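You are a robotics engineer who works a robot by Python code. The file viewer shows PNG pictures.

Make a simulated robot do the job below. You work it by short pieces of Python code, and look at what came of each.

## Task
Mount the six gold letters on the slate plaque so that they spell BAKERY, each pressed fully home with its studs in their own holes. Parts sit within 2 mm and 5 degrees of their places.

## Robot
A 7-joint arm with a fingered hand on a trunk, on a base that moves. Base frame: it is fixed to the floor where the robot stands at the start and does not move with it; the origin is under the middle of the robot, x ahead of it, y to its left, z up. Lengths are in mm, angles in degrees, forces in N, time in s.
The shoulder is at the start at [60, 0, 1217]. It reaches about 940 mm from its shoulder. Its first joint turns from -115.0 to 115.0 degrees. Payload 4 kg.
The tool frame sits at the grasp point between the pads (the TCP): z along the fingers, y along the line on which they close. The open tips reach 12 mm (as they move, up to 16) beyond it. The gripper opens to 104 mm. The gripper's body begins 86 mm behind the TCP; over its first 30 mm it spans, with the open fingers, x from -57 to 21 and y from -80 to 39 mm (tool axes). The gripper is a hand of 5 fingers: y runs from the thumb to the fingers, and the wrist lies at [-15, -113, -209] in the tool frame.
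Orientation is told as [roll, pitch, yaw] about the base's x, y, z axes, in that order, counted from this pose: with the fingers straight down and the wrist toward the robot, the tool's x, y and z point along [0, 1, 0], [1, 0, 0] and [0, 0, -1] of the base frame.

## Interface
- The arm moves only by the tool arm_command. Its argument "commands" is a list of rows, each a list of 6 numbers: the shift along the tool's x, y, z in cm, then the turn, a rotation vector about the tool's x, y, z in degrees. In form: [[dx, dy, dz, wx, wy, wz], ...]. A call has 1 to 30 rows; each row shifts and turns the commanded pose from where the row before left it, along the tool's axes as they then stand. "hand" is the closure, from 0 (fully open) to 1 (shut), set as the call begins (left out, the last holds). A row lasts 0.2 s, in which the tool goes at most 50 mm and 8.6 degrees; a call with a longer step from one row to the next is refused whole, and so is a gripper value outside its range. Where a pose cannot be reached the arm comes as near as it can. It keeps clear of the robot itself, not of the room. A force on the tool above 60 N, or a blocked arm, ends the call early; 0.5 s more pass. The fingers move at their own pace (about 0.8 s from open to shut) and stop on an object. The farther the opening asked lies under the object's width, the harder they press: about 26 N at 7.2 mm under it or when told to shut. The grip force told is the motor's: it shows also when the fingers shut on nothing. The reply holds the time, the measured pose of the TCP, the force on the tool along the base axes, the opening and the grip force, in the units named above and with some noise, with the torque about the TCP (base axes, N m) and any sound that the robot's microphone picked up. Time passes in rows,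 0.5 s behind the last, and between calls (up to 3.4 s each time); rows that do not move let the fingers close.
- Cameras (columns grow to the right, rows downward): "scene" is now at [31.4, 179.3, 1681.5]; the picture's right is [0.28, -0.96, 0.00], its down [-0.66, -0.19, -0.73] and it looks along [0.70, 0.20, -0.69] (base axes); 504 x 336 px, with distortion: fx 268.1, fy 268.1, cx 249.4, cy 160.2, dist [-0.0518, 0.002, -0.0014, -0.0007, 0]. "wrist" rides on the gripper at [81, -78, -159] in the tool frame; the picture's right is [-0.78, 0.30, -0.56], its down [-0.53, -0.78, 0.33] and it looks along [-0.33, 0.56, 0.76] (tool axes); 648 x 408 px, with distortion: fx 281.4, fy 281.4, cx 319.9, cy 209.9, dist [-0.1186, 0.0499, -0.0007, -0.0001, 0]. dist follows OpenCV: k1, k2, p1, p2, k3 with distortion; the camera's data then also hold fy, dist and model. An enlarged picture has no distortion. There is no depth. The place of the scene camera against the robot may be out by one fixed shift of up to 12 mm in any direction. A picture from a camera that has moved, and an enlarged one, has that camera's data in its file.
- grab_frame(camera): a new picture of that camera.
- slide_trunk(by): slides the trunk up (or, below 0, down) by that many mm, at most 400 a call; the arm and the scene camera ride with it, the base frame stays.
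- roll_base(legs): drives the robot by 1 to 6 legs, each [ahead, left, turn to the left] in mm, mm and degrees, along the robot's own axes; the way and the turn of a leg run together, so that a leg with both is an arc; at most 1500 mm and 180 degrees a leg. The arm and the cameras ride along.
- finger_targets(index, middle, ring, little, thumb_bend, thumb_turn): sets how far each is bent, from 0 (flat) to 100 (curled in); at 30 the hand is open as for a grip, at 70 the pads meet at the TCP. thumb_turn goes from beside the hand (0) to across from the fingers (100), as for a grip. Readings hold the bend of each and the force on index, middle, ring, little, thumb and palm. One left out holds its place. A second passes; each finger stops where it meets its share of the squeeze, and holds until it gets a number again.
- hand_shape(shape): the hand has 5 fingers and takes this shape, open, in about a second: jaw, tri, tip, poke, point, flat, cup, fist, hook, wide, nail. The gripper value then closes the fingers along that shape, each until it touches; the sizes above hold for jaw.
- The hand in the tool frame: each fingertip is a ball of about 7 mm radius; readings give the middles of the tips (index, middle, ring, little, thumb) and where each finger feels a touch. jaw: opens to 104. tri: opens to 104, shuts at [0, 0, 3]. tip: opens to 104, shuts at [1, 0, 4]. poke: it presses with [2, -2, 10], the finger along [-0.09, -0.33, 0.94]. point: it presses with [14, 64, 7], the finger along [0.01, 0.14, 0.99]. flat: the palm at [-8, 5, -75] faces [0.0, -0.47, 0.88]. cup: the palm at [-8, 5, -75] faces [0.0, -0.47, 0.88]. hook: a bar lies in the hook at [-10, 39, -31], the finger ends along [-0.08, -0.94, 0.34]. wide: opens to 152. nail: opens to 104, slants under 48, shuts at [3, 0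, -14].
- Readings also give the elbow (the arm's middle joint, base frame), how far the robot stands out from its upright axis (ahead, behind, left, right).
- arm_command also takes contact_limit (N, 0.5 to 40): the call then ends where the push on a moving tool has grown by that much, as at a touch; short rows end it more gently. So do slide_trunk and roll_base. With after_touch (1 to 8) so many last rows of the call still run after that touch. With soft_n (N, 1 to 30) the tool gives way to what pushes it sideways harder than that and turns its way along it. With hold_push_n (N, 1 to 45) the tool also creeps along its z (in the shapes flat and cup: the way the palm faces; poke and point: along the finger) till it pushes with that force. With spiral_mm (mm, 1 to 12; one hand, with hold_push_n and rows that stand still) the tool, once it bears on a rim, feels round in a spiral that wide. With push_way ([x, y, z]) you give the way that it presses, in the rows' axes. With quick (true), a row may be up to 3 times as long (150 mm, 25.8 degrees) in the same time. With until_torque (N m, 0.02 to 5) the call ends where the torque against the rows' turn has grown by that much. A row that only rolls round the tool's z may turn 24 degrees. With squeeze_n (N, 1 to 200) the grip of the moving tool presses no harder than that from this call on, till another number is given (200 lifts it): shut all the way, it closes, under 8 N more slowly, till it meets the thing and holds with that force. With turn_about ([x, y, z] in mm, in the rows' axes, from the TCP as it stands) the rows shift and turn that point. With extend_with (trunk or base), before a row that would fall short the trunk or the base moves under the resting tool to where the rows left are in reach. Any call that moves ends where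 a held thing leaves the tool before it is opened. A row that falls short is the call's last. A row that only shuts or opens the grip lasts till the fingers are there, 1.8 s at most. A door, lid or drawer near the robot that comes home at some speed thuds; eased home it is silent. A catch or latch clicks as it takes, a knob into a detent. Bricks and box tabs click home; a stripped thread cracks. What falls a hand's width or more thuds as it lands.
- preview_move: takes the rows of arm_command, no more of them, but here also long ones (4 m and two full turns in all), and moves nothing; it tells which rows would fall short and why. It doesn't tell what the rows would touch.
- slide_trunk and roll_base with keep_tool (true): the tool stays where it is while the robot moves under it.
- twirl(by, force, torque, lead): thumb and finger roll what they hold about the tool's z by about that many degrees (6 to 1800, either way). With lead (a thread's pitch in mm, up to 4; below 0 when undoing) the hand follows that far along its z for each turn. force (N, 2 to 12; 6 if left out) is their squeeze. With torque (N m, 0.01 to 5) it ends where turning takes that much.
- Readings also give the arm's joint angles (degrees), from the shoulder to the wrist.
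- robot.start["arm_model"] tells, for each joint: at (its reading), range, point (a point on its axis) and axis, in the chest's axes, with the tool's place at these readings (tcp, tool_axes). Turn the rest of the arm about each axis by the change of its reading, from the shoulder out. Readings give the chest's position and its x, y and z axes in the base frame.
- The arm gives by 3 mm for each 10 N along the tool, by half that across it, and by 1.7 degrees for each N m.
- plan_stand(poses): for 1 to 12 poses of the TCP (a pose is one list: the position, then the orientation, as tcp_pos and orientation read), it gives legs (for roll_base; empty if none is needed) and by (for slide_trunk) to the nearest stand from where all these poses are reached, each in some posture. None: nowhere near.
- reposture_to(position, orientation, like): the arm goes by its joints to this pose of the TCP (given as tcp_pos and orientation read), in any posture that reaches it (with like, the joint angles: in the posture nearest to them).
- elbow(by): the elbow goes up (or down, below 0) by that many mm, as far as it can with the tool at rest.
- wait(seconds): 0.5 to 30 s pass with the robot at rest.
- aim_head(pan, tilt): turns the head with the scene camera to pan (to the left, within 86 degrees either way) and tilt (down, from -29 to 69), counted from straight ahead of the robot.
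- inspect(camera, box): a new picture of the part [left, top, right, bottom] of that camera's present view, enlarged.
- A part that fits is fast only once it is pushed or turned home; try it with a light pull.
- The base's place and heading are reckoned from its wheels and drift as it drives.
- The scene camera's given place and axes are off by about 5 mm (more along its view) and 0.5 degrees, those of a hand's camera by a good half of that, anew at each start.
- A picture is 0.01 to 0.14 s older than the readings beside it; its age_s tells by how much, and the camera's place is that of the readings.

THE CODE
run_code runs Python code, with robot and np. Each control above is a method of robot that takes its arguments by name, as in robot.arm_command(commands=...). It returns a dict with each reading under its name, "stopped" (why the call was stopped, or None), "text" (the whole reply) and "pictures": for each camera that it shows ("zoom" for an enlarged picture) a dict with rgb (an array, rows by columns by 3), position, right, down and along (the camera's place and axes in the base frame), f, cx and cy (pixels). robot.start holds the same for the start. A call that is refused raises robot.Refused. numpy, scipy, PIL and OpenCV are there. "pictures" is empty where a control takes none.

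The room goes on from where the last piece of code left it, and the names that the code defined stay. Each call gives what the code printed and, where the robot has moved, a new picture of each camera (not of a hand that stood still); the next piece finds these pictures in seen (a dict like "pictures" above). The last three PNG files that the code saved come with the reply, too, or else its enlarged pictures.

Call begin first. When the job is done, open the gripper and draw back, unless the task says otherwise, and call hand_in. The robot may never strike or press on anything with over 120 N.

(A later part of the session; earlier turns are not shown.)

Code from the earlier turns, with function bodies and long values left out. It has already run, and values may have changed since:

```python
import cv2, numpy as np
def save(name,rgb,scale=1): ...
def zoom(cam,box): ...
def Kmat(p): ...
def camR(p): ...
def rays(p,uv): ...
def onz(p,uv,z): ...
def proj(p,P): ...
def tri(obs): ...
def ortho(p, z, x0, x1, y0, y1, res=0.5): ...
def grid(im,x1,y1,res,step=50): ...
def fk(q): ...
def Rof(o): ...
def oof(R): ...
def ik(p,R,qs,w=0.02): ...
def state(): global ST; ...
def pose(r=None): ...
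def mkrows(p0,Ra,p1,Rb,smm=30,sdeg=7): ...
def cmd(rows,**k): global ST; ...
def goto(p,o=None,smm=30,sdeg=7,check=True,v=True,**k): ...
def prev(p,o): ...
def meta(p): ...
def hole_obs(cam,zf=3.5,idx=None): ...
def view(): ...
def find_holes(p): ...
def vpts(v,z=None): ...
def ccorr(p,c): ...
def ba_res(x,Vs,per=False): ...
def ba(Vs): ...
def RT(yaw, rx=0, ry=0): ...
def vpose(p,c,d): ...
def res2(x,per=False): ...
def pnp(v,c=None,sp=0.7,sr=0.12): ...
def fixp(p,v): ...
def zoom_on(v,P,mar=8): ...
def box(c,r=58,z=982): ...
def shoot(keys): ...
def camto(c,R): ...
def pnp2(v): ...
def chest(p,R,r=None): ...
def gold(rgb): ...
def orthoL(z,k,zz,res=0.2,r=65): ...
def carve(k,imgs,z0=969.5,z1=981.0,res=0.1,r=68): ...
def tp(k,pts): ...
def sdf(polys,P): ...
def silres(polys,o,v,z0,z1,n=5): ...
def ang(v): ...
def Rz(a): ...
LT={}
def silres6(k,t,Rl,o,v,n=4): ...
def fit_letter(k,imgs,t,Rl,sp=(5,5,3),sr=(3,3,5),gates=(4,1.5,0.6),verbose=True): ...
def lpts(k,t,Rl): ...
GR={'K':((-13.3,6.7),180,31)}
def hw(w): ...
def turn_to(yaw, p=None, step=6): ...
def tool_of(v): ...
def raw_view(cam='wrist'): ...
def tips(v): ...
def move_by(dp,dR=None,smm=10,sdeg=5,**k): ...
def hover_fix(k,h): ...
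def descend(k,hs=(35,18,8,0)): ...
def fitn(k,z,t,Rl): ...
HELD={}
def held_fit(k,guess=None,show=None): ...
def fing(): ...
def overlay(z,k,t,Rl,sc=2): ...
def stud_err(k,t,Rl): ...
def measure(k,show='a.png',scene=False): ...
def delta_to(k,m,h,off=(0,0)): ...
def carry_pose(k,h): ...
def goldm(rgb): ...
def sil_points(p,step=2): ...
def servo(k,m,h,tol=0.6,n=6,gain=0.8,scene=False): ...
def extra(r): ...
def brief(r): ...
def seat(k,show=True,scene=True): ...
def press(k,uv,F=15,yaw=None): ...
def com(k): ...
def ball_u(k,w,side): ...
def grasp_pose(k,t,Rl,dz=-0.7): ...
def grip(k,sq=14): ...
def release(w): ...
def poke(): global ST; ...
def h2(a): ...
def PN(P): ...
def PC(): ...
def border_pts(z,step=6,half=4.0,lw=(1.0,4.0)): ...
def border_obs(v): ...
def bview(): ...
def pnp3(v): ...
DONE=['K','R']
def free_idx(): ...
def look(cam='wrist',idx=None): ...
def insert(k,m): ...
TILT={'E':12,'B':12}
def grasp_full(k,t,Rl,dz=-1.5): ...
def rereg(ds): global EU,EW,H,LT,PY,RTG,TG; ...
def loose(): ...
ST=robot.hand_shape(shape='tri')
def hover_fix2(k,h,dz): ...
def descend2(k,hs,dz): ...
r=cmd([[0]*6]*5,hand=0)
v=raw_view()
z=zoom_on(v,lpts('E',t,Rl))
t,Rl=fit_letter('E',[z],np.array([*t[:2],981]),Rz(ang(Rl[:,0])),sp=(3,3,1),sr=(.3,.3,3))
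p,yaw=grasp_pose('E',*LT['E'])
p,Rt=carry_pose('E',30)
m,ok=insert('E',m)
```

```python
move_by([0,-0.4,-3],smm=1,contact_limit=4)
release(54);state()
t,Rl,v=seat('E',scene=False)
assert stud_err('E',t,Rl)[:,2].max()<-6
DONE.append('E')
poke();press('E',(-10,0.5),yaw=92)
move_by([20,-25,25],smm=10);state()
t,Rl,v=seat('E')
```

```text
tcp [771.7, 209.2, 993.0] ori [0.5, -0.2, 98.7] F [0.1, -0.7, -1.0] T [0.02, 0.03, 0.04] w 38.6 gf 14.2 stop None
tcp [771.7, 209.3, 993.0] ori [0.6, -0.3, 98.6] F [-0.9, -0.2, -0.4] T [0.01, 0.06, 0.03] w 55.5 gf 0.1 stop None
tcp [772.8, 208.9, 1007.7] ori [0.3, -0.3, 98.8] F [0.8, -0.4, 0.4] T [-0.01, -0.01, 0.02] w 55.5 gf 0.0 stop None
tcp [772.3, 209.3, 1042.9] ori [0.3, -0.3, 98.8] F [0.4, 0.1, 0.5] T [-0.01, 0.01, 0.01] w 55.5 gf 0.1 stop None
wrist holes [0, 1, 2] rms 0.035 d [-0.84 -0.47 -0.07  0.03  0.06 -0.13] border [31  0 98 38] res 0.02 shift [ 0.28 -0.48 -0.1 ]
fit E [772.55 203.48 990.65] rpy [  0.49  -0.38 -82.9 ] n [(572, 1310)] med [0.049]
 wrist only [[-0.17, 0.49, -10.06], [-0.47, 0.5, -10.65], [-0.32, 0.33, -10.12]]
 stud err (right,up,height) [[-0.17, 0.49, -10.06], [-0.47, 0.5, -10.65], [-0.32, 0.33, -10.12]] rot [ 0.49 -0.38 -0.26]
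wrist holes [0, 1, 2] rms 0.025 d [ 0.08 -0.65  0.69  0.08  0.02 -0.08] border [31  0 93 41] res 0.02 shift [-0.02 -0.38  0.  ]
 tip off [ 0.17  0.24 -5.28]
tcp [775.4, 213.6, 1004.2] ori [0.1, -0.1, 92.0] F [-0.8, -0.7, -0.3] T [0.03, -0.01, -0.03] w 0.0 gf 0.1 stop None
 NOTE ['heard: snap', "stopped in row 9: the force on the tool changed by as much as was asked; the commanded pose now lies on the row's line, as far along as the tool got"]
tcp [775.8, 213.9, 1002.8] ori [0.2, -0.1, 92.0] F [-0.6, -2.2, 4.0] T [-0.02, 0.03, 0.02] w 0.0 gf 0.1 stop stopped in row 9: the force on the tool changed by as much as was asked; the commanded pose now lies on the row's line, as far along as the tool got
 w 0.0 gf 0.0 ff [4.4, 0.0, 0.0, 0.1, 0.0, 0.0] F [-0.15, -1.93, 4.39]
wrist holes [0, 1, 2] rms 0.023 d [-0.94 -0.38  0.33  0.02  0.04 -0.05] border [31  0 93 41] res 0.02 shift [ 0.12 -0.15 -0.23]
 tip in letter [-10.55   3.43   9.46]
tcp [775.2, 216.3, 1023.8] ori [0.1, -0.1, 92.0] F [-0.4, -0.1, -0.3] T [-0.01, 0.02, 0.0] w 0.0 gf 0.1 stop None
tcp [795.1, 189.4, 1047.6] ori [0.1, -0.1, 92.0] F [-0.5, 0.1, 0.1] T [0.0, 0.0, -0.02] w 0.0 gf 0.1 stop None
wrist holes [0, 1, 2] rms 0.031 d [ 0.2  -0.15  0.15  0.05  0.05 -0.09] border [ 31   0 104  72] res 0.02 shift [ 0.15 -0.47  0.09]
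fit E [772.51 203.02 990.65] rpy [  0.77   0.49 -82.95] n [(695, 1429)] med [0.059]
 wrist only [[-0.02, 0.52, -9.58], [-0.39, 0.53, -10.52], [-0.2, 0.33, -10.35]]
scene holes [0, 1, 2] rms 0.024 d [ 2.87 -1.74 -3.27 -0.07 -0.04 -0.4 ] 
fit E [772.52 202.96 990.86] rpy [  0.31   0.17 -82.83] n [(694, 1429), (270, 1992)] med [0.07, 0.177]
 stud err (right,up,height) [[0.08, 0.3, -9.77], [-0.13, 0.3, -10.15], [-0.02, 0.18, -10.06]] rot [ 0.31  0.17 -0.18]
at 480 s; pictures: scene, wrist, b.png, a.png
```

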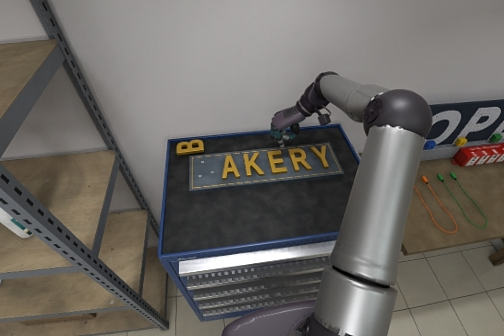

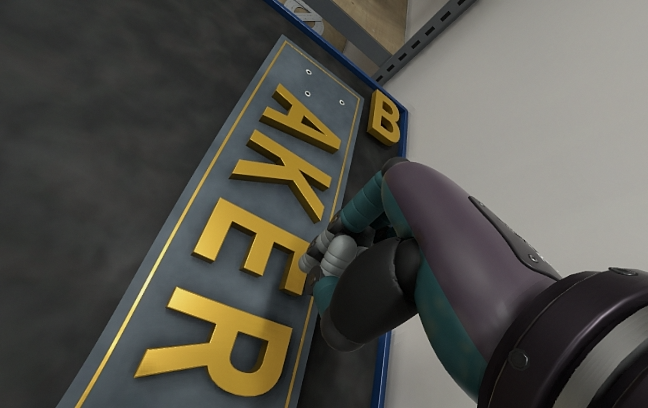

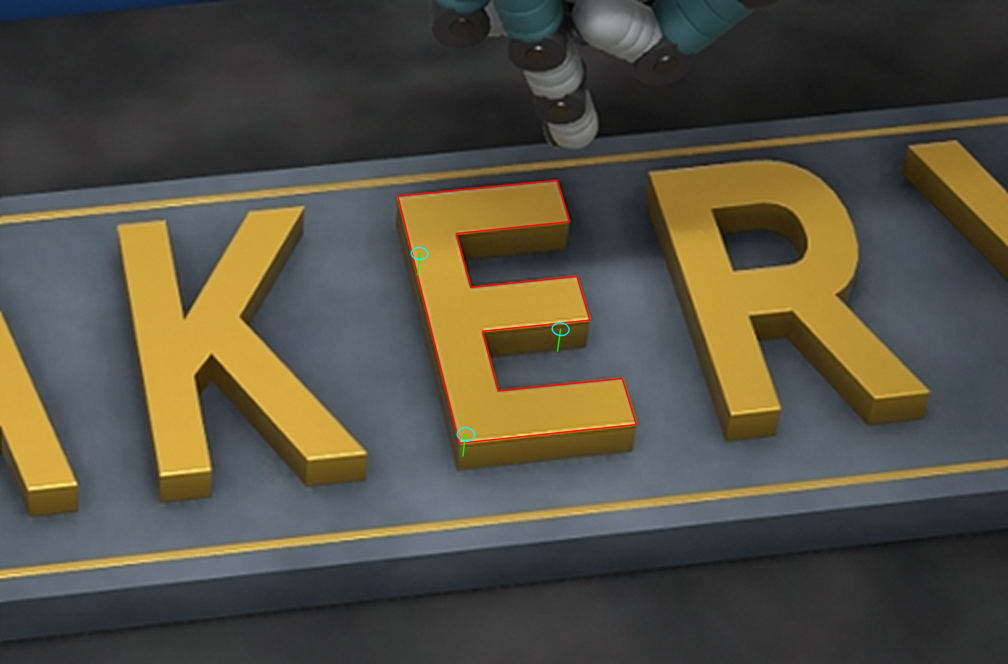

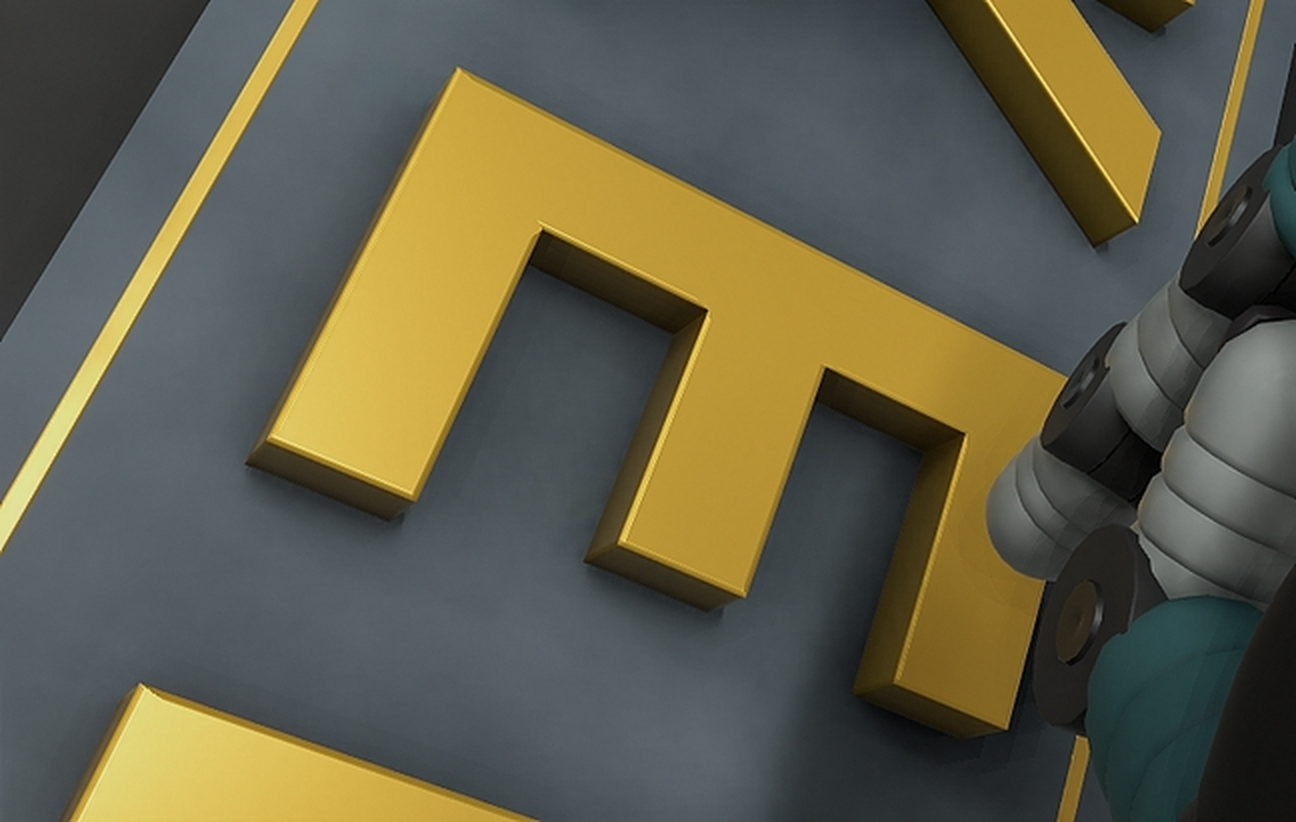

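```python
move_by([-30,30,40],smm=20)
ST=robot.hand_shape(shape='tri');cmd([[0]*6]*5,hand=0);print(ST['fingertips'],ST['width'])
TILT['B']=9;GR['B']=((-12,0),90,95)
p,Rt=grasp_full('B',*LT['B'],dz=-1)
print(prev(p+[-60,0,60],Rt)[:40],prev(p+[0,0,45],Rt)[:40],prev(p,Rt))
goto(p+[-60,-10,70],Rt,smm=20);print(ST['joint angles'])
goto(p+[0,0,45],Rt,smm=5,contact_limit=5);print(ST['joint angles'])
print(descend2('B',(28,17),-1))
```

```text
tcp [765.2, 220.2, 1089.4] ori [0.1, 0.1, 92.0] F [-1.4, 0.0, 0.0] T [0.01, 0.0, -0.03] w 0.0 gf 0.0 stop None
[[9.0, 57.9, 3.3], [-7.2, 59.5, 4.2], [-24.7, -7.5, -54.8], [-36.2, -8.7, -61.3], [-0.5, -59.5, 2.4]] 101.5
every row is in reach
fingertips at the  every row is in reach
fingertips at the  every row is in reach
fingertips at the last pose, as now bent (base frame): [[828.0, 564.0, 975.0], [845.0, 568.0, 976.0], [863.0, 504.0, 1038.0], [873.0, 504.0, 1046.0], [856.0, 450.0, 977.0]]
tcp [783.1, 500.4, 1049.6] ori [-9.1, 0.3, 99.2] F [0.7, 0.0, 0.8] T [0.03, 0.0, -0.03] w 101.5 gf 0.1 stop None
[-0.3, 58.4, 26.1, 59.0, 16.2, 50.9, -91.6]
tcp [849.7, 504.8, 1026.0] ori [-9.2, -0.2, 99.3] F [0.8, 0.1, 0.0] T [-0.01, 0.0, 0.02] w 101.5 gf 0.1 stop None
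[-4.5, 72.8, 24.4, 33.2, 14.0, 62.2, -90.6]
fit B [857.6  511.38 981.18] rpy [ 0.22 -0.03  9.66] n [(585, 1065)] med [0.045]
 tips [[-17.5, 54.3, 39.2], [-1.4, 55.8, 40.9], [-8.9, -63.2, 41.5]] w 101.5
tcp [845.7, 510.0, 1008.8] ori [-9.0, -0.1, 99.8] F [-0.1, 0.6, 0.6] T [-0.01, 0.01, -0.01] w 101.5 gf 0.0 stop None
fit B [857.26 511.89 981.03] rpy [ 0.06 -0.03  9.57] n [(507, 1047)] med [0.044]
 tips [[-21.6, 59.2, 22.2], [-5.5, 60.8, 23.8], [-12.0, -58.2, 24.6]] w 101.5
tcp [845.5, 508.0, 997.7] ori [-8.9, 0.4, 99.8] F [0.5, -0.2, 0.2] T [-0.02, 0.03, -0.01] w 101.5 gf 0.1 stop None
fit B [859.23 510.15 980.95] rpy [0.16 0.02 9.54] n [(490, 1080)] med [0.041]
 tips [[-20.7, 57.1, 11.2], [-4.6, 58.8, 12.8], [-11.0, -60.3, 14.7]] w 101.5
left [-0.68  1.5  -0.44]
True
at 495 s; pictures: scene, wrist, a.png
```

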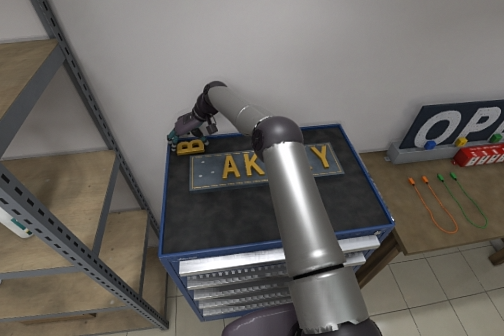

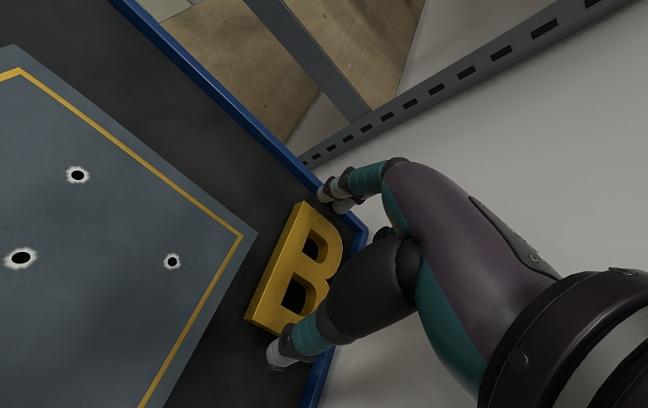

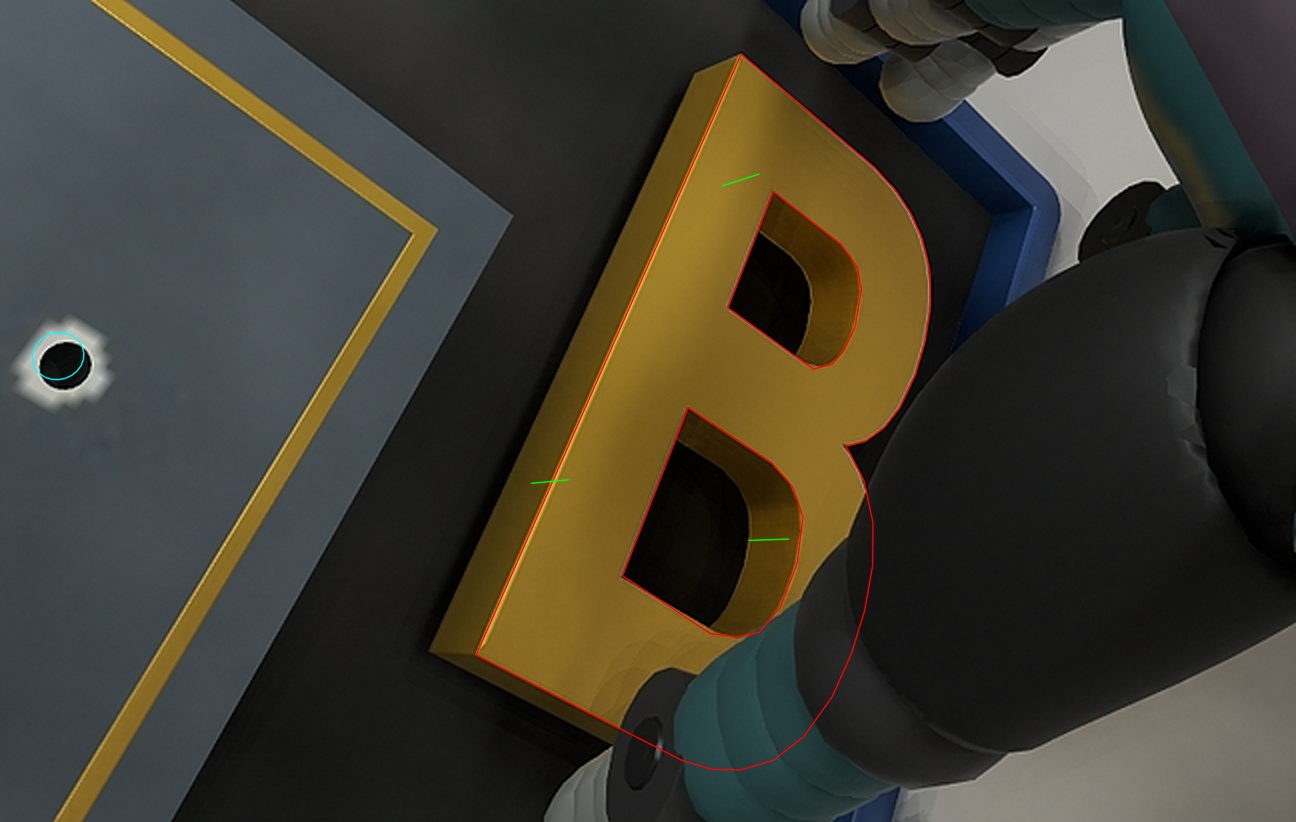

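```python
ok=descend2('B',(8,0),-1.3);print(ok)
if ok: grip('B',14)
```

```text
fit B [859.26 510.16 980.96] rpy [0.18 0.   9.56] n [(491, 1066)] med [0.039]
 tips [[-20.7, 57.1, 11.3], [-4.6, 58.8, 12.9], [-11.1, -60.2, 14.8]] w 101.5
tcp [846.2, 510.5, 988.5] ori [-8.9, 0.0, 99.8] F [0.3, 1.0, 0.1] T [0.01, 0.0, -0.02] w 101.5 gf 0.1 stop None
fit B [857.72 510.13 982.  ] rpy [ 0.14 -0.08  9.6 ] n [(427, 1071)] med [0.041]
 tips [[-21.5, 59.2, 3.1], [-5.4, 60.8, 4.7], [-11.9, -58.2, 5.7]] w 101.5
tcp [846.3, 510.0, 979.7] ori [-8.9, 0.0, 99.3] F [0.3, -1.1, 0.2] T [0.0, -0.01, 0.0] w 101.5 gf 0.0 stop None
fit B [858.09 510.44 981.08] rpy [ 0.44 -0.02  9.64] n [(357, 999)] med [0.035]
 tips [[-20.9, 59.1, -7.1], [-4.8, 60.6, -5.5], [-12.5, -58.3, -4.1]] w 101.5
left [ 0.44 -0.34  0.79]
True
 w 90.6 gf 13.7 ff [8.1, 6.9, 0.0, 0.1, 15.0, 0.1] F [-0.14, -0.06, 0.14]
fit B [858.15 511.64 981.32] rpy [0.8  0.04 9.96] n [(366, 997)] med [0.037]
 in tool [-13.36  -0.02  -0.16] [  0.83   8.93 -89.27] tips [[-21.1, 51.8, -7.3], [-3.8, 52.2, -5.8], [-13.5, -53.4, -4.5]]
tcp [846.1, 511.1, 1003.7] ori [-8.9, 0.1, 99.3] F [0.1, 0.8, -0.4] T [0.02, 0.0, 0.02] w 89.1 gf 14.4 stop None
 w 89.1 gf 13.6 ff [7.4, 6.6, 0.0, 0.0, 14.2, 0.0] F [0.23, 0.05, -0.63]
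fit B [ 859.08  511.82 1006.95] rpy [0.19 0.9  9.56] n [(370, 962)] med [0.045]
 in tool [-13.34  -0.2   -0.28] [  0.18   9.8  -89.69] tips [[-20.8, 52.0, -7.6], [-4.0, 52.4, -5.4], [-13.5, -52.4, -5.9]]
at 503 s; pictures: scene, wrist, a.png
```

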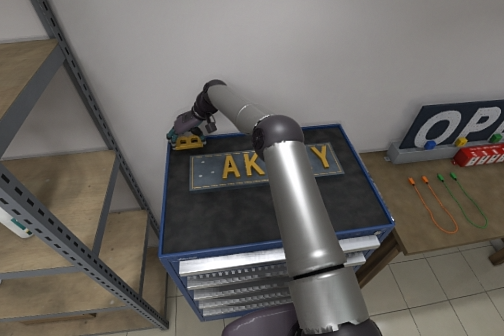

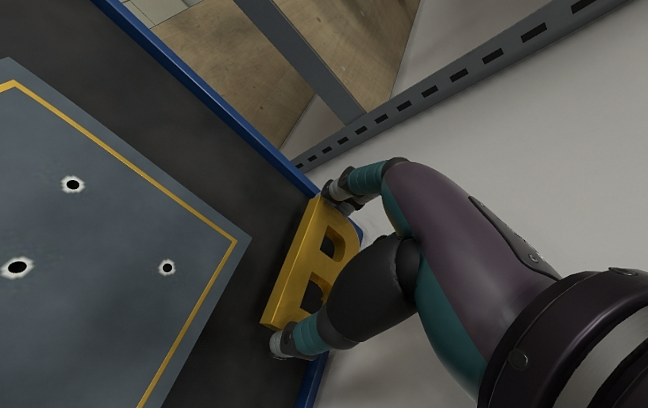

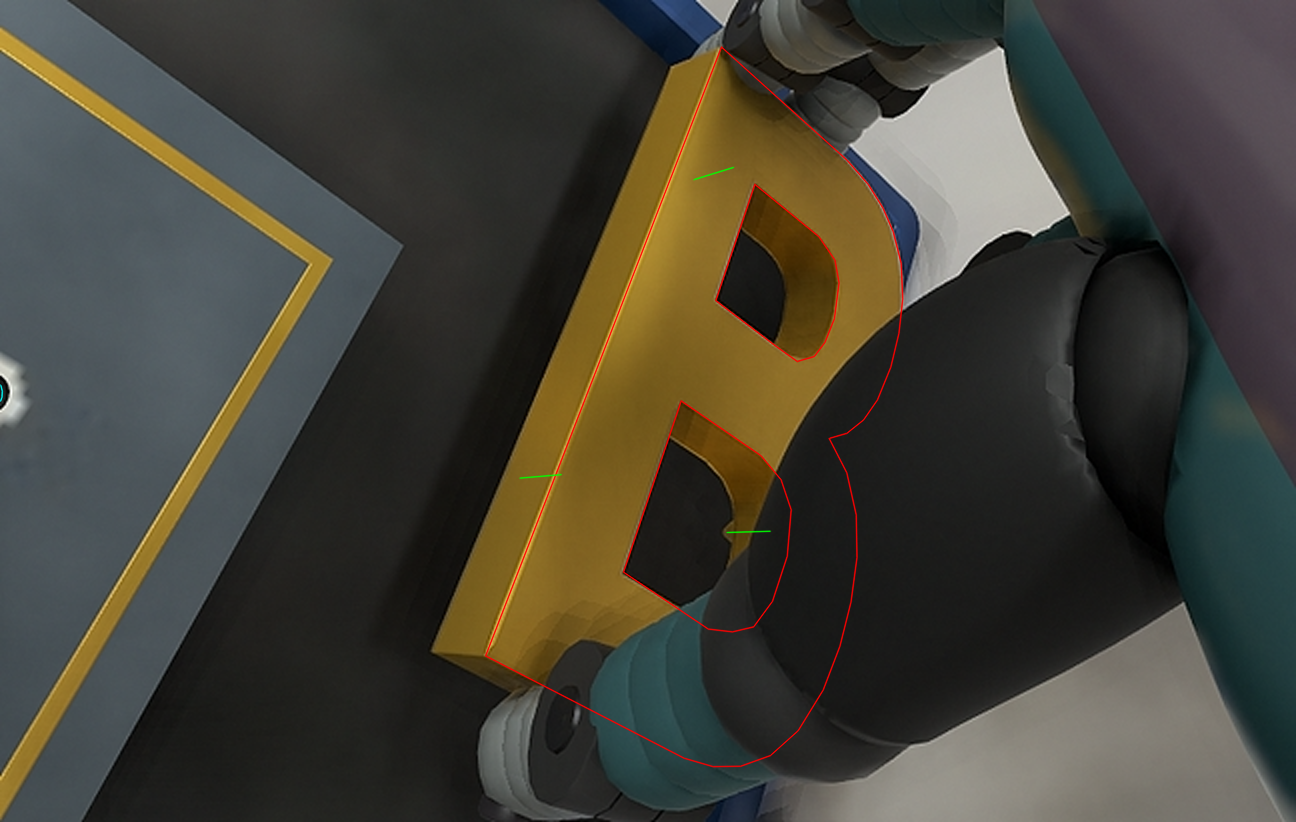

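```python
move_by([-15,-2,35],smm=10,contact_limit=6);move_by([-90,-40,30],smm=20)
p,Rt=carry_pose('B',30);print(p,oof(Rt),prev(p+[0,0,40],Rt)[:200])
q,e=ik(*chest(p-[0,0,35],Rt),np.array(ST['joint angles']));print(q,e)
goto(p+[0,0,40],Rt,smm=15,sdeg=5);print(ST['joint angles'],ST['elbow'])
held_fit('B');p,Rt=carry_pose('B',30);print(prev(p-[0,0,40],Rt)[:200])
goto(p,Rt,smm=10);state();print(ST['joint angles'],ST['elbow'])
m=measure('B')
```

```text
tcp [831.5, 508.6, 1038.0] ori [-9.0, 0.0, 99.2] F [-0.6, 0.4, -0.5] T [0.0, 0.0, 0.0] w 91.7 gf 13.4 stop None
tcp [741.3, 468.2, 1068.2] ori [-9.0, 0.0, 99.3] F [-0.8, -0.5, 0.2] T [-0.02, 0.0, 0.01] w 91.9 gf 14.0 stop None
[ 740.24  454.23 1028.33] [-9.8   0.12  7.04] every row is in reach
fingertips at the last pose, as now bent (base frame): [[790.0, 469.0, 1063.0], [791.0, 451.0, 1066.0], [738.0, 439.0, 1138.0], [737.0, 429.0, 1144.0], [686.0, 447.0, 1065.0]]
[-10.6   49.79  24.68  88.14  99.3  -39.7  -96.2 ] 0.026026958137823394
tcp [739.2, 455.4, 1070.3] ori [-9.7, 0.1, 7.0] F [0.4, 0.4, -1.1] T [-0.02, -0.01, -0.02] w 91.7 gf 13.7 stop None
[-60.0, 49.7, -50.5, 87.3, 22.8, 26.9, 11.3] [314.2, 415.2, 1438.6]
fit B [ 740.9   441.86 1071.72] rpy [  0.57   0.15 -82.26] n [(341, 1409)] med [0.052]
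 in tool [-13.58  -0.4    1.5 ] [  0.82   9.98 -89.19] tips [[-20.9, 51.7, -7.1], [-2.8, 51.9, -4.2], [-13.8, -53.6, -3.3]]
every row is in reach
fingertips at the last pose, as now bent (base frame): [[791.0, 468.0, 982.0], [793.0, 450.0, 985.0], [740.0, 439.0, 1058.0], [739.0, 429.0, 1064.0], [687.0, 447.0, 986.0]]
tcp [740.5, 451.9, 1027.0] ori [-10.0, 0.8, 6.5] F [0.1, 0.0, -0.6] T [-0.02, 0.0, 0.0] w 91.7 gf 14.0 stop None
[-58.1, 53.8, -47.6, 87.6, 24.2, 23.1, 12.2] [328.5, 430.2, 1422.6]
wrist holes [0, 1] rms 0.018 d [ 0.5   0.15 -0.02 -0.01 -0.01 -0.07] border [33  0 48  9] res 0.02 shift [0.05 0.16 0.17]
fit B [ 742.69  439.72 1028.31] rpy [ -0.32   0.71 -82.29] n [(382, 1361)] med [0.057]
 stud err (right,up,height) [[1.05, 0.64, 27.33], [1.43, 0.6, 27.79], [1.37, 0.85, 27.24]] rot [-0.32  0.71  0.36]
at 513 s; pictures: scene, wrist, a.png
```

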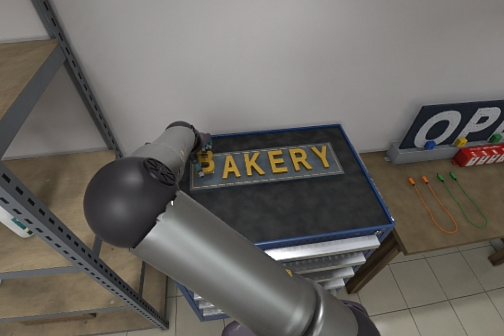

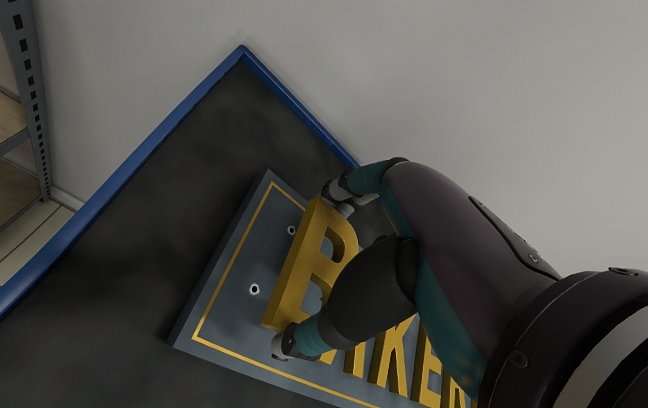

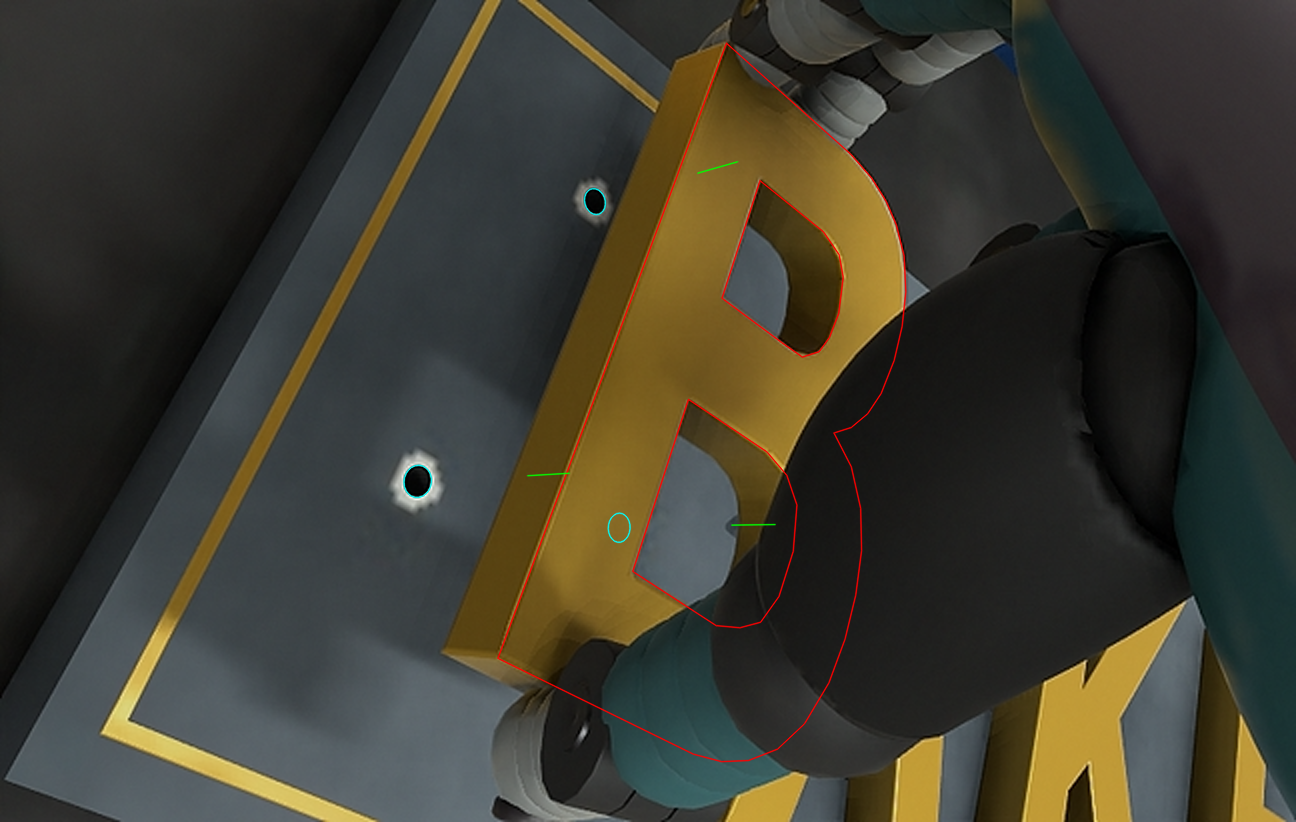

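```python
m,ok=insert('B',m);print(HELD['B'][0])
```

```text
tcp [740.2, 454.4, 1009.5] ori [-10.6, 0.4, 6.4] F [-0.8, -0.2, -0.3] T [-0.01, 0.02, -0.02] w 90.4 gf 14.0 stop None
wrist holes [2] rms 0.012 d [ 1.02  0.67  0.66 -0.02 -0.01  0.01] border [30  0 40  8] res 0.01 shift [0.1  0.47 0.44]
fit B [ 741.59  442.03 1010.26] rpy [  0.28   0.19 -83.17] n [(373, 1318)] med [0.045]
 stud err (right,up,height) [[-0.55, 0.23, 9.61], [-1.1, 0.34, 9.36], [-1.01, -0.02, 9.27]] rot [ 0.28  0.19 -0.52]
cmd [ 0.74 -0.16 -6.69] [-0.25 -0.17  0.47]
tcp [740.9, 453.0, 1002.0] ori [-10.6, 0.4, 6.6] F [-0.3, 0.5, 0.0] T [0.02, -0.01, -0.03] w 89.9 gf 14.1 stop None
wrist holes [] rms 0.000 d [ 0.13  0.44 -0.31 -0.   -0.01  0.  ] border [30  0 37 10] res 0.01 shift [ 0.13  0.44 -0.31]
fit B [ 742.22  441.71 1003.46] rpy [ -0.46   0.01 -83.34] n [(372, 1292)] med [0.047]
 stud err (right,up,height) [[0.02, 0.56, 2.27], [-0.7, 0.7, 2.75], [-0.58, 0.21, 2.66]] rot [-0.46  0.01 -0.69]
cmd [ 0.37 -0.69 -0.52] [ 0.41 -0.02  0.63]
tcp [739.5, 454.4, 1002.5] ori [-10.8, 0.3, 7.3] F [-0.7, 0.4, -0.8] T [-0.01, 0.0, -0.02] w 90.9 gf 14.1 stop None
wrist holes [] rms 0.000 d [ 1.2   1.45 -0.28  0.02 -0.01  0.04] border [30  0 35 10] res 0.01 shift [ 1.2   1.45 -0.28]
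fit B [ 741.68  441.53 1003.04] rpy [ -0.19  -0.31 -81.8 ] n [(372, 1302)] med [0.05]
 stud err (right,up,height) [[-0.81, -0.16, 1.98], [0.08, -0.29, 2.12], [-0.08, 0.3, 2.3]] rot [-0.19 -0.31  0.84]
cmd [ 0.29  0.12 -0.08] [ 0.17  0.28 -0.76]
tcp [739.7, 452.2, 1001.8] ori [-10.8, 0.2, 6.6] F [0.4, -0.4, -0.2] T [0.01, 0.0, 0.02] w 91.6 gf 14.3 stop None
wrist holes [] rms 0.000 d [ 0.45  1.33  1.37  0.   -0.04  0.  ] border [30  0 36 12] res 0.01 shift [0.45 1.33 1.37]
fit B [ 741.27  440.26 1002.99] rpy [  0.15  -0.47 -82.81] n [(367, 1302)] med [0.045]
 stud err (right,up,height) [[1.15, -0.43, 2.14], [0.99, -0.38, 1.9], [1.01, -0.5, 2.25]] rot [ 0.15 -0.47 -0.16]
cmd [-0.81  0.41 -0.01] [-0.13  0.42  0.14]
tcp [739.3, 454.8, 1002.3] ori [-10.3, 0.1, 6.5] F [0.1, -0.7, -1.6] T [0.01, -0.01, 0.02] w 91.5 gf 13.7 stop None
wrist holes [] rms 0.000 d [ 0.35  0.54  0.34  0.01 -0.03 -0.07] border [30  0 36 10] res 0.02 shift [0.35 0.54 0.34]
fit B [ 741.79  442.06 1002.59] rpy [  0.31  -0.26 -83.64] n [(360, 1284)] med [0.038]
 stud err (right,up,height) [[-0.06, 0.52, 1.89], [-1.09, 0.72, 1.52], [-0.93, 0.02, 1.76]] rot [ 0.31 -0.26 -1.  ]
cmd [ 0.72 -0.43  0.3 ] [-0.28  0.24  0.9 ]
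tcp [740.3, 453.9, 1001.5] ori [-9.9, 0.7, 7.4] F [-0.6, 0.2, -1.4] T [0.04, -0.03, 0.01] w 90.0 gf 13.9 stop None
wrist holes [] rms 0.000 d [ 0.79 -0.19  0.42 -0.01 -0.04 -0.05] border [30  0 35 12] res 0.02 shift [ 0.79 -0.19  0.42]
fit B [ 742.11  440.53 1002.52] rpy [ -0.76   0.26 -82.01] n [(368, 1298)] med [0.047]
 stud err (right,up,height) [[0.16, -0.06, 1.16], [0.84, -0.14, 2.0], [0.72, 0.3, 1.69]] rot [-0.76  0.26  0.64]
cmd [-0.65 -0.17  0.28] [ 0.68 -0.23 -0.58]
tcp [740.4, 454.4, 1000.4] ori [-10.0, -0.3, 7.0] F [-0.3, 0.1, -0.3] T [-0.02, 0.03, 0.02] w 90.0 gf 13.9 stop None
wrist holes [] rms 0.000 d [ 0.83  0.5   0.3  -0.01 -0.03  0.01] border [30  0 33 10] res 0.01 shift [0.83 0.5  0.3 ]
fit B [ 741.1   441.8  1002.63] rpy [  0.06   0.05 -82.6 ] n [(373, 1294)] med [0.046]
 stud err (right,up,height) [[-0.74, -0.46, 1.81], [-0.69, -0.46, 1.75], [-0.7, -0.43, 1.72]] rot [0.06 0.05 0.04]
cmd [0.6  0.43 0.21] [-0.06 -0.05 -0.04]
tcp [739.3, 453.2, 1002.3] ori [-10.0, -0.3, 7.0] F [0.7, -0.1, -0.8] T [-0.01, -0.01, -0.03] w 90.0 gf 13.9 stop None
wrist holes [] rms 0.000 d [ 1.02 -0.63  0.49 -0.02 -0.03 -0.02] border [29  0 36 11] res 0.01 shift [ 1.02 -0.63  0.49]
fit B [ 742.01  440.96 1003.41] rpy [  0.13   0.02 -82.57] n [(374, 1283)] med [0.049]
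 stud err (right,up,height) [[0.2, 0.35, 2.63], [0.28, 0.35, 2.49], [0.27, 0.41, 2.5]] rot [0.13 0.02 0.08]
[-13.61  -0.82   0.42]
at 523 s; pictures: scene, wrist, a.png
```

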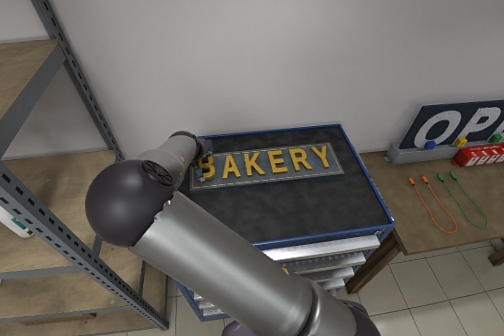

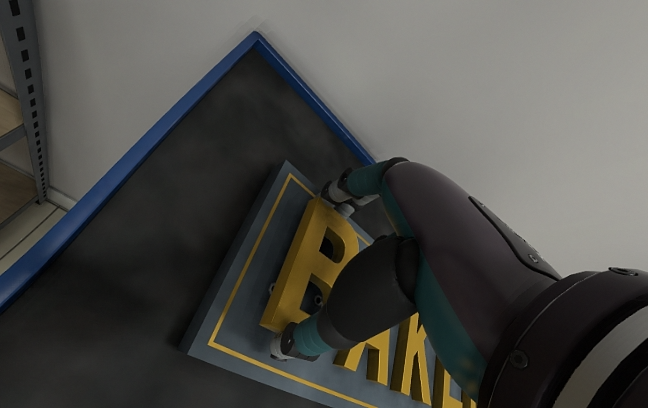

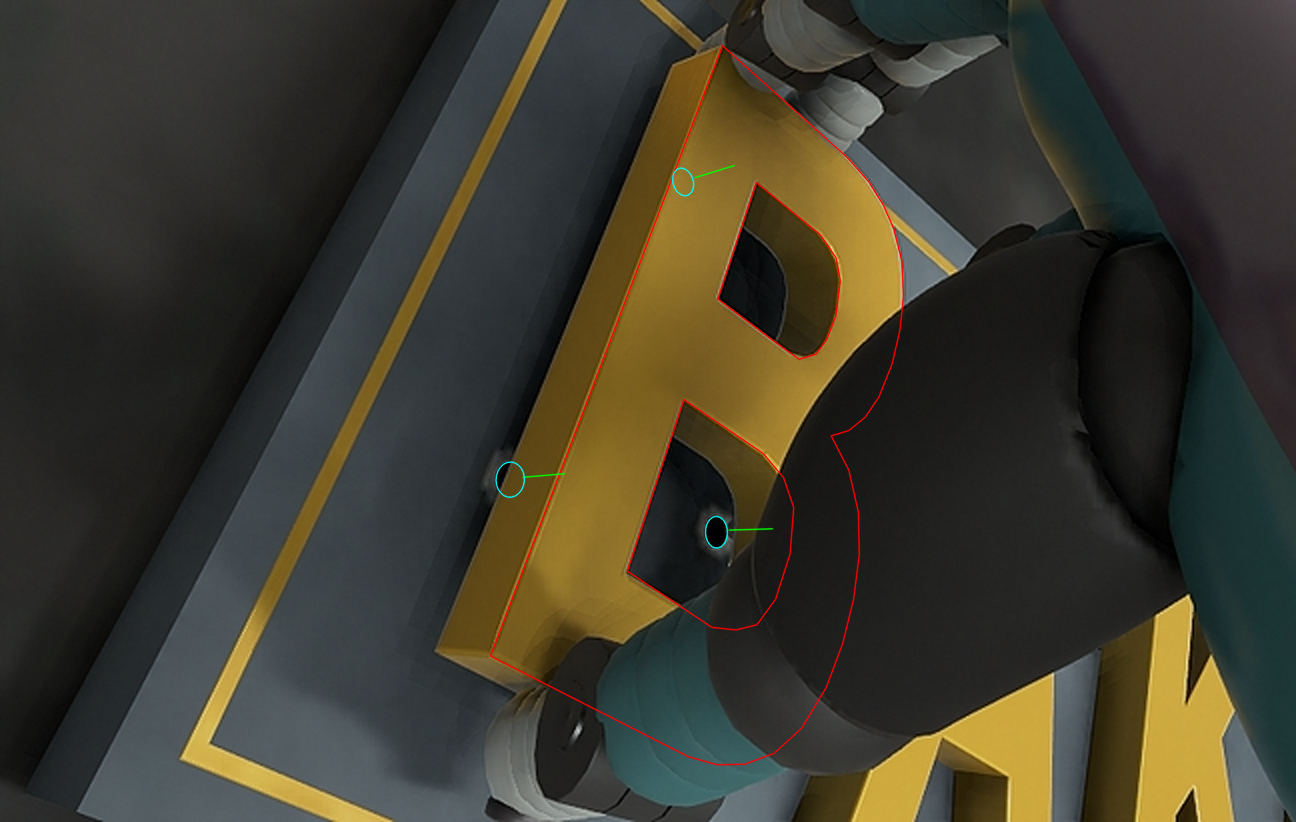

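```python
r=move_by([0,0,-8.5],smm=1.5,contact_limit=4);state();fing()
m=measure('B')
```

```text
tcp [740.2, 454.6, 993.1] ori [-10.0, -0.3, 7.0] F [0.2, -0.3, 0.0] T [-0.03, 0.01, 0.0] w 90.0 gf 14.5 stop None
 w 90.0 gf 14.0 ff [7.2, 5.7, 0.1, 0.0, 13.1, 0.0] F [0.04, -0.5, -0.48]
wrist holes [] rms 0.000 d [ 0.1   0.58  0.99  0.01 -0.03 -0.03] border [30  0 31 15] res 0.01 shift [0.1  0.58 0.99]
fit B [741.99 440.6  994.57] rpy [  0.38  -0.02 -82.45] n [(378, 1294)] med [0.057]
 stud err (right,up,height) [[0.49, 0.35, -6.05], [0.69, 0.34, -6.44], [0.66, 0.47, -6.36]] rot [ 0.38 -0.02  0.19]
at 525 s; pictures: scene, wrist, a.png
```

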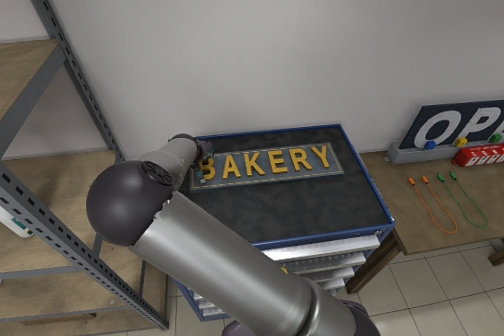

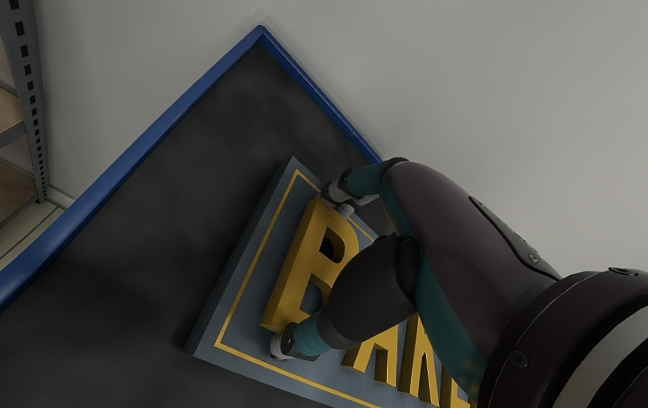

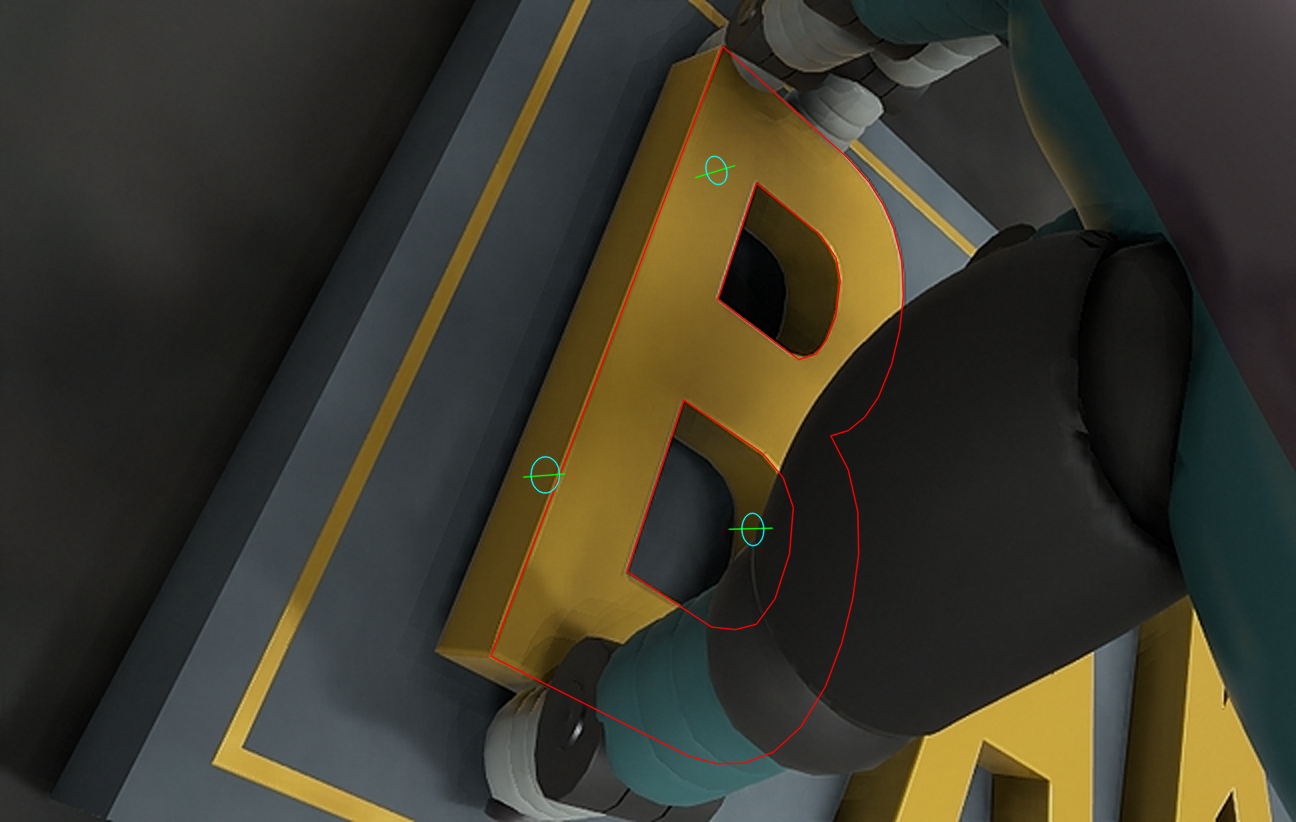

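```python
release(102);state()
t,Rl,v=seat('B',scene=False)
assert stud_err('B',t,Rl)[:,2].max()<-6
DONE.append('B')
poke();press('B',(-4,1.7),yaw=8)
move_by([15,-25,35],smm=10);state()
t,Rl,v=seat('B',scene=False)
```

```text
tcp [740.2, 454.7, 993.2] ori [-10.0, -0.3, 7.0] F [-0.1, -0.4, -0.2] T [0.0, -0.01, -0.02] w 96.4 gf 0.1 stop None
tcp [741.5, 453.4, 1009.9] ori [-10.0, -0.3, 7.0] F [0.6, 0.8, 1.0] T [0.0, 0.0, 0.0] w 96.4 gf 0.0 stop None
tcp [738.6, 454.1, 1045.2] ori [-10.0, -0.3, 7.0] F [0.1, -0.5, 0.0] T [0.0, -0.01, 0.01] w 96.4 gf 0.0 stop None
wrist holes [] rms 0.000 d [ 1.19  0.81 -0.1   0.01 -0.03 -0.02] border [34  0 48 33] res 0.01 shift [ 1.19  0.81 -0.1 ]
fit B [741.6  440.83 990.49] rpy [  0.35   0.34 -82.52] n [(560, 1322)] med [0.055]
 wrist only [[0.13, 0.0, -10.08], [0.26, -0.0, -10.39], [0.24, 0.08, -10.57]]
 stud err (right,up,height) [[0.13, 0.0, -10.08], [0.26, -0.0, -10.39], [0.24, 0.08, -10.57]] rot [0.35 0.34 0.13]
wrist holes [] rms 0.000 d [ 0.36  0.33  0.75  0.   -0.02 -0.04] border [33  0 33 15] res 0.01 shift [0.36 0.33 0.75]
 tip off [-2.18  1.47 -5.39]
tcp [741.5, 444.1, 1004.7] ori [0.1, 0.1, 8.2] F [-0.6, 0.6, -0.3] T [0.0, -0.02, -0.03] w 0.1 gf 0.0 stop None
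 NOTE ['heard: snap', "stopped in row 9: the force on the tool changed by as much as was asked; the commanded pose now lies on the row's line, as far along as the tool got"]
tcp [745.3, 444.6, 1002.0] ori [0.2, -0.5, 7.9] F [-1.6, -0.4, 2.2] T [0.06, -0.01, 0.02] w 0.1 gf 0.0 stop stopped in row 9: the force on the tool changed by as much as was asked; the commanded pose now lies on the row's line, as far along as the tool got
 w 0.1 gf 0.1 ff [3.3, 0.1, 0.0, 0.1, 0.0, 0.0] F [-1.65, -0.2, 3.13]
wrist holes [] rms 0.000 d [ 1.56  0.82 -0.01  0.01 -0.02  0.01] border [32  0 32 14] res 0.01 shift [ 1.56  0.82 -0.01]
 tip in letter [-4.86  3.91  8.11]
tcp [745.3, 443.3, 1024.5] ori [0.2, -0.4, 8.0] F [-0.6, -0.3, 0.3] T [0.01, 0.04, -0.01] w 0.1 gf 0.1 stop None
tcp [759.5, 419.0, 1058.0] ori [0.2, -0.4, 7.9] F [0.3, 0.4, 0.6] T [-0.01, 0.01, 0.01] w 0.1 gf 0.1 stop None
wrist holes [] rms 0.000 d [ 0.95  1.35 -0.06  0.04 -0.02 -0.06] border [33  0 37 26] res 0.01 shift [ 0.95  1.35 -0.06]
fit B [741.69 441.11 990.68] rpy [  0.51  -0.46 -82.65] n [(661, 1568)] med [0.059]
 wrist only [[0.26, 0.21, -9.92], [0.26, 0.23, -10.54], [0.26, 0.22, -10.12]]
 stud err (right,up,height) [[0.26, 0.21, -9.92], [0.26, 0.23, -10.54], [0.26, 0.22, -10.12]] rot [ 0.51 -0.46 -0.01]
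at 545 s; pictures: scene, wrist, a.png
```

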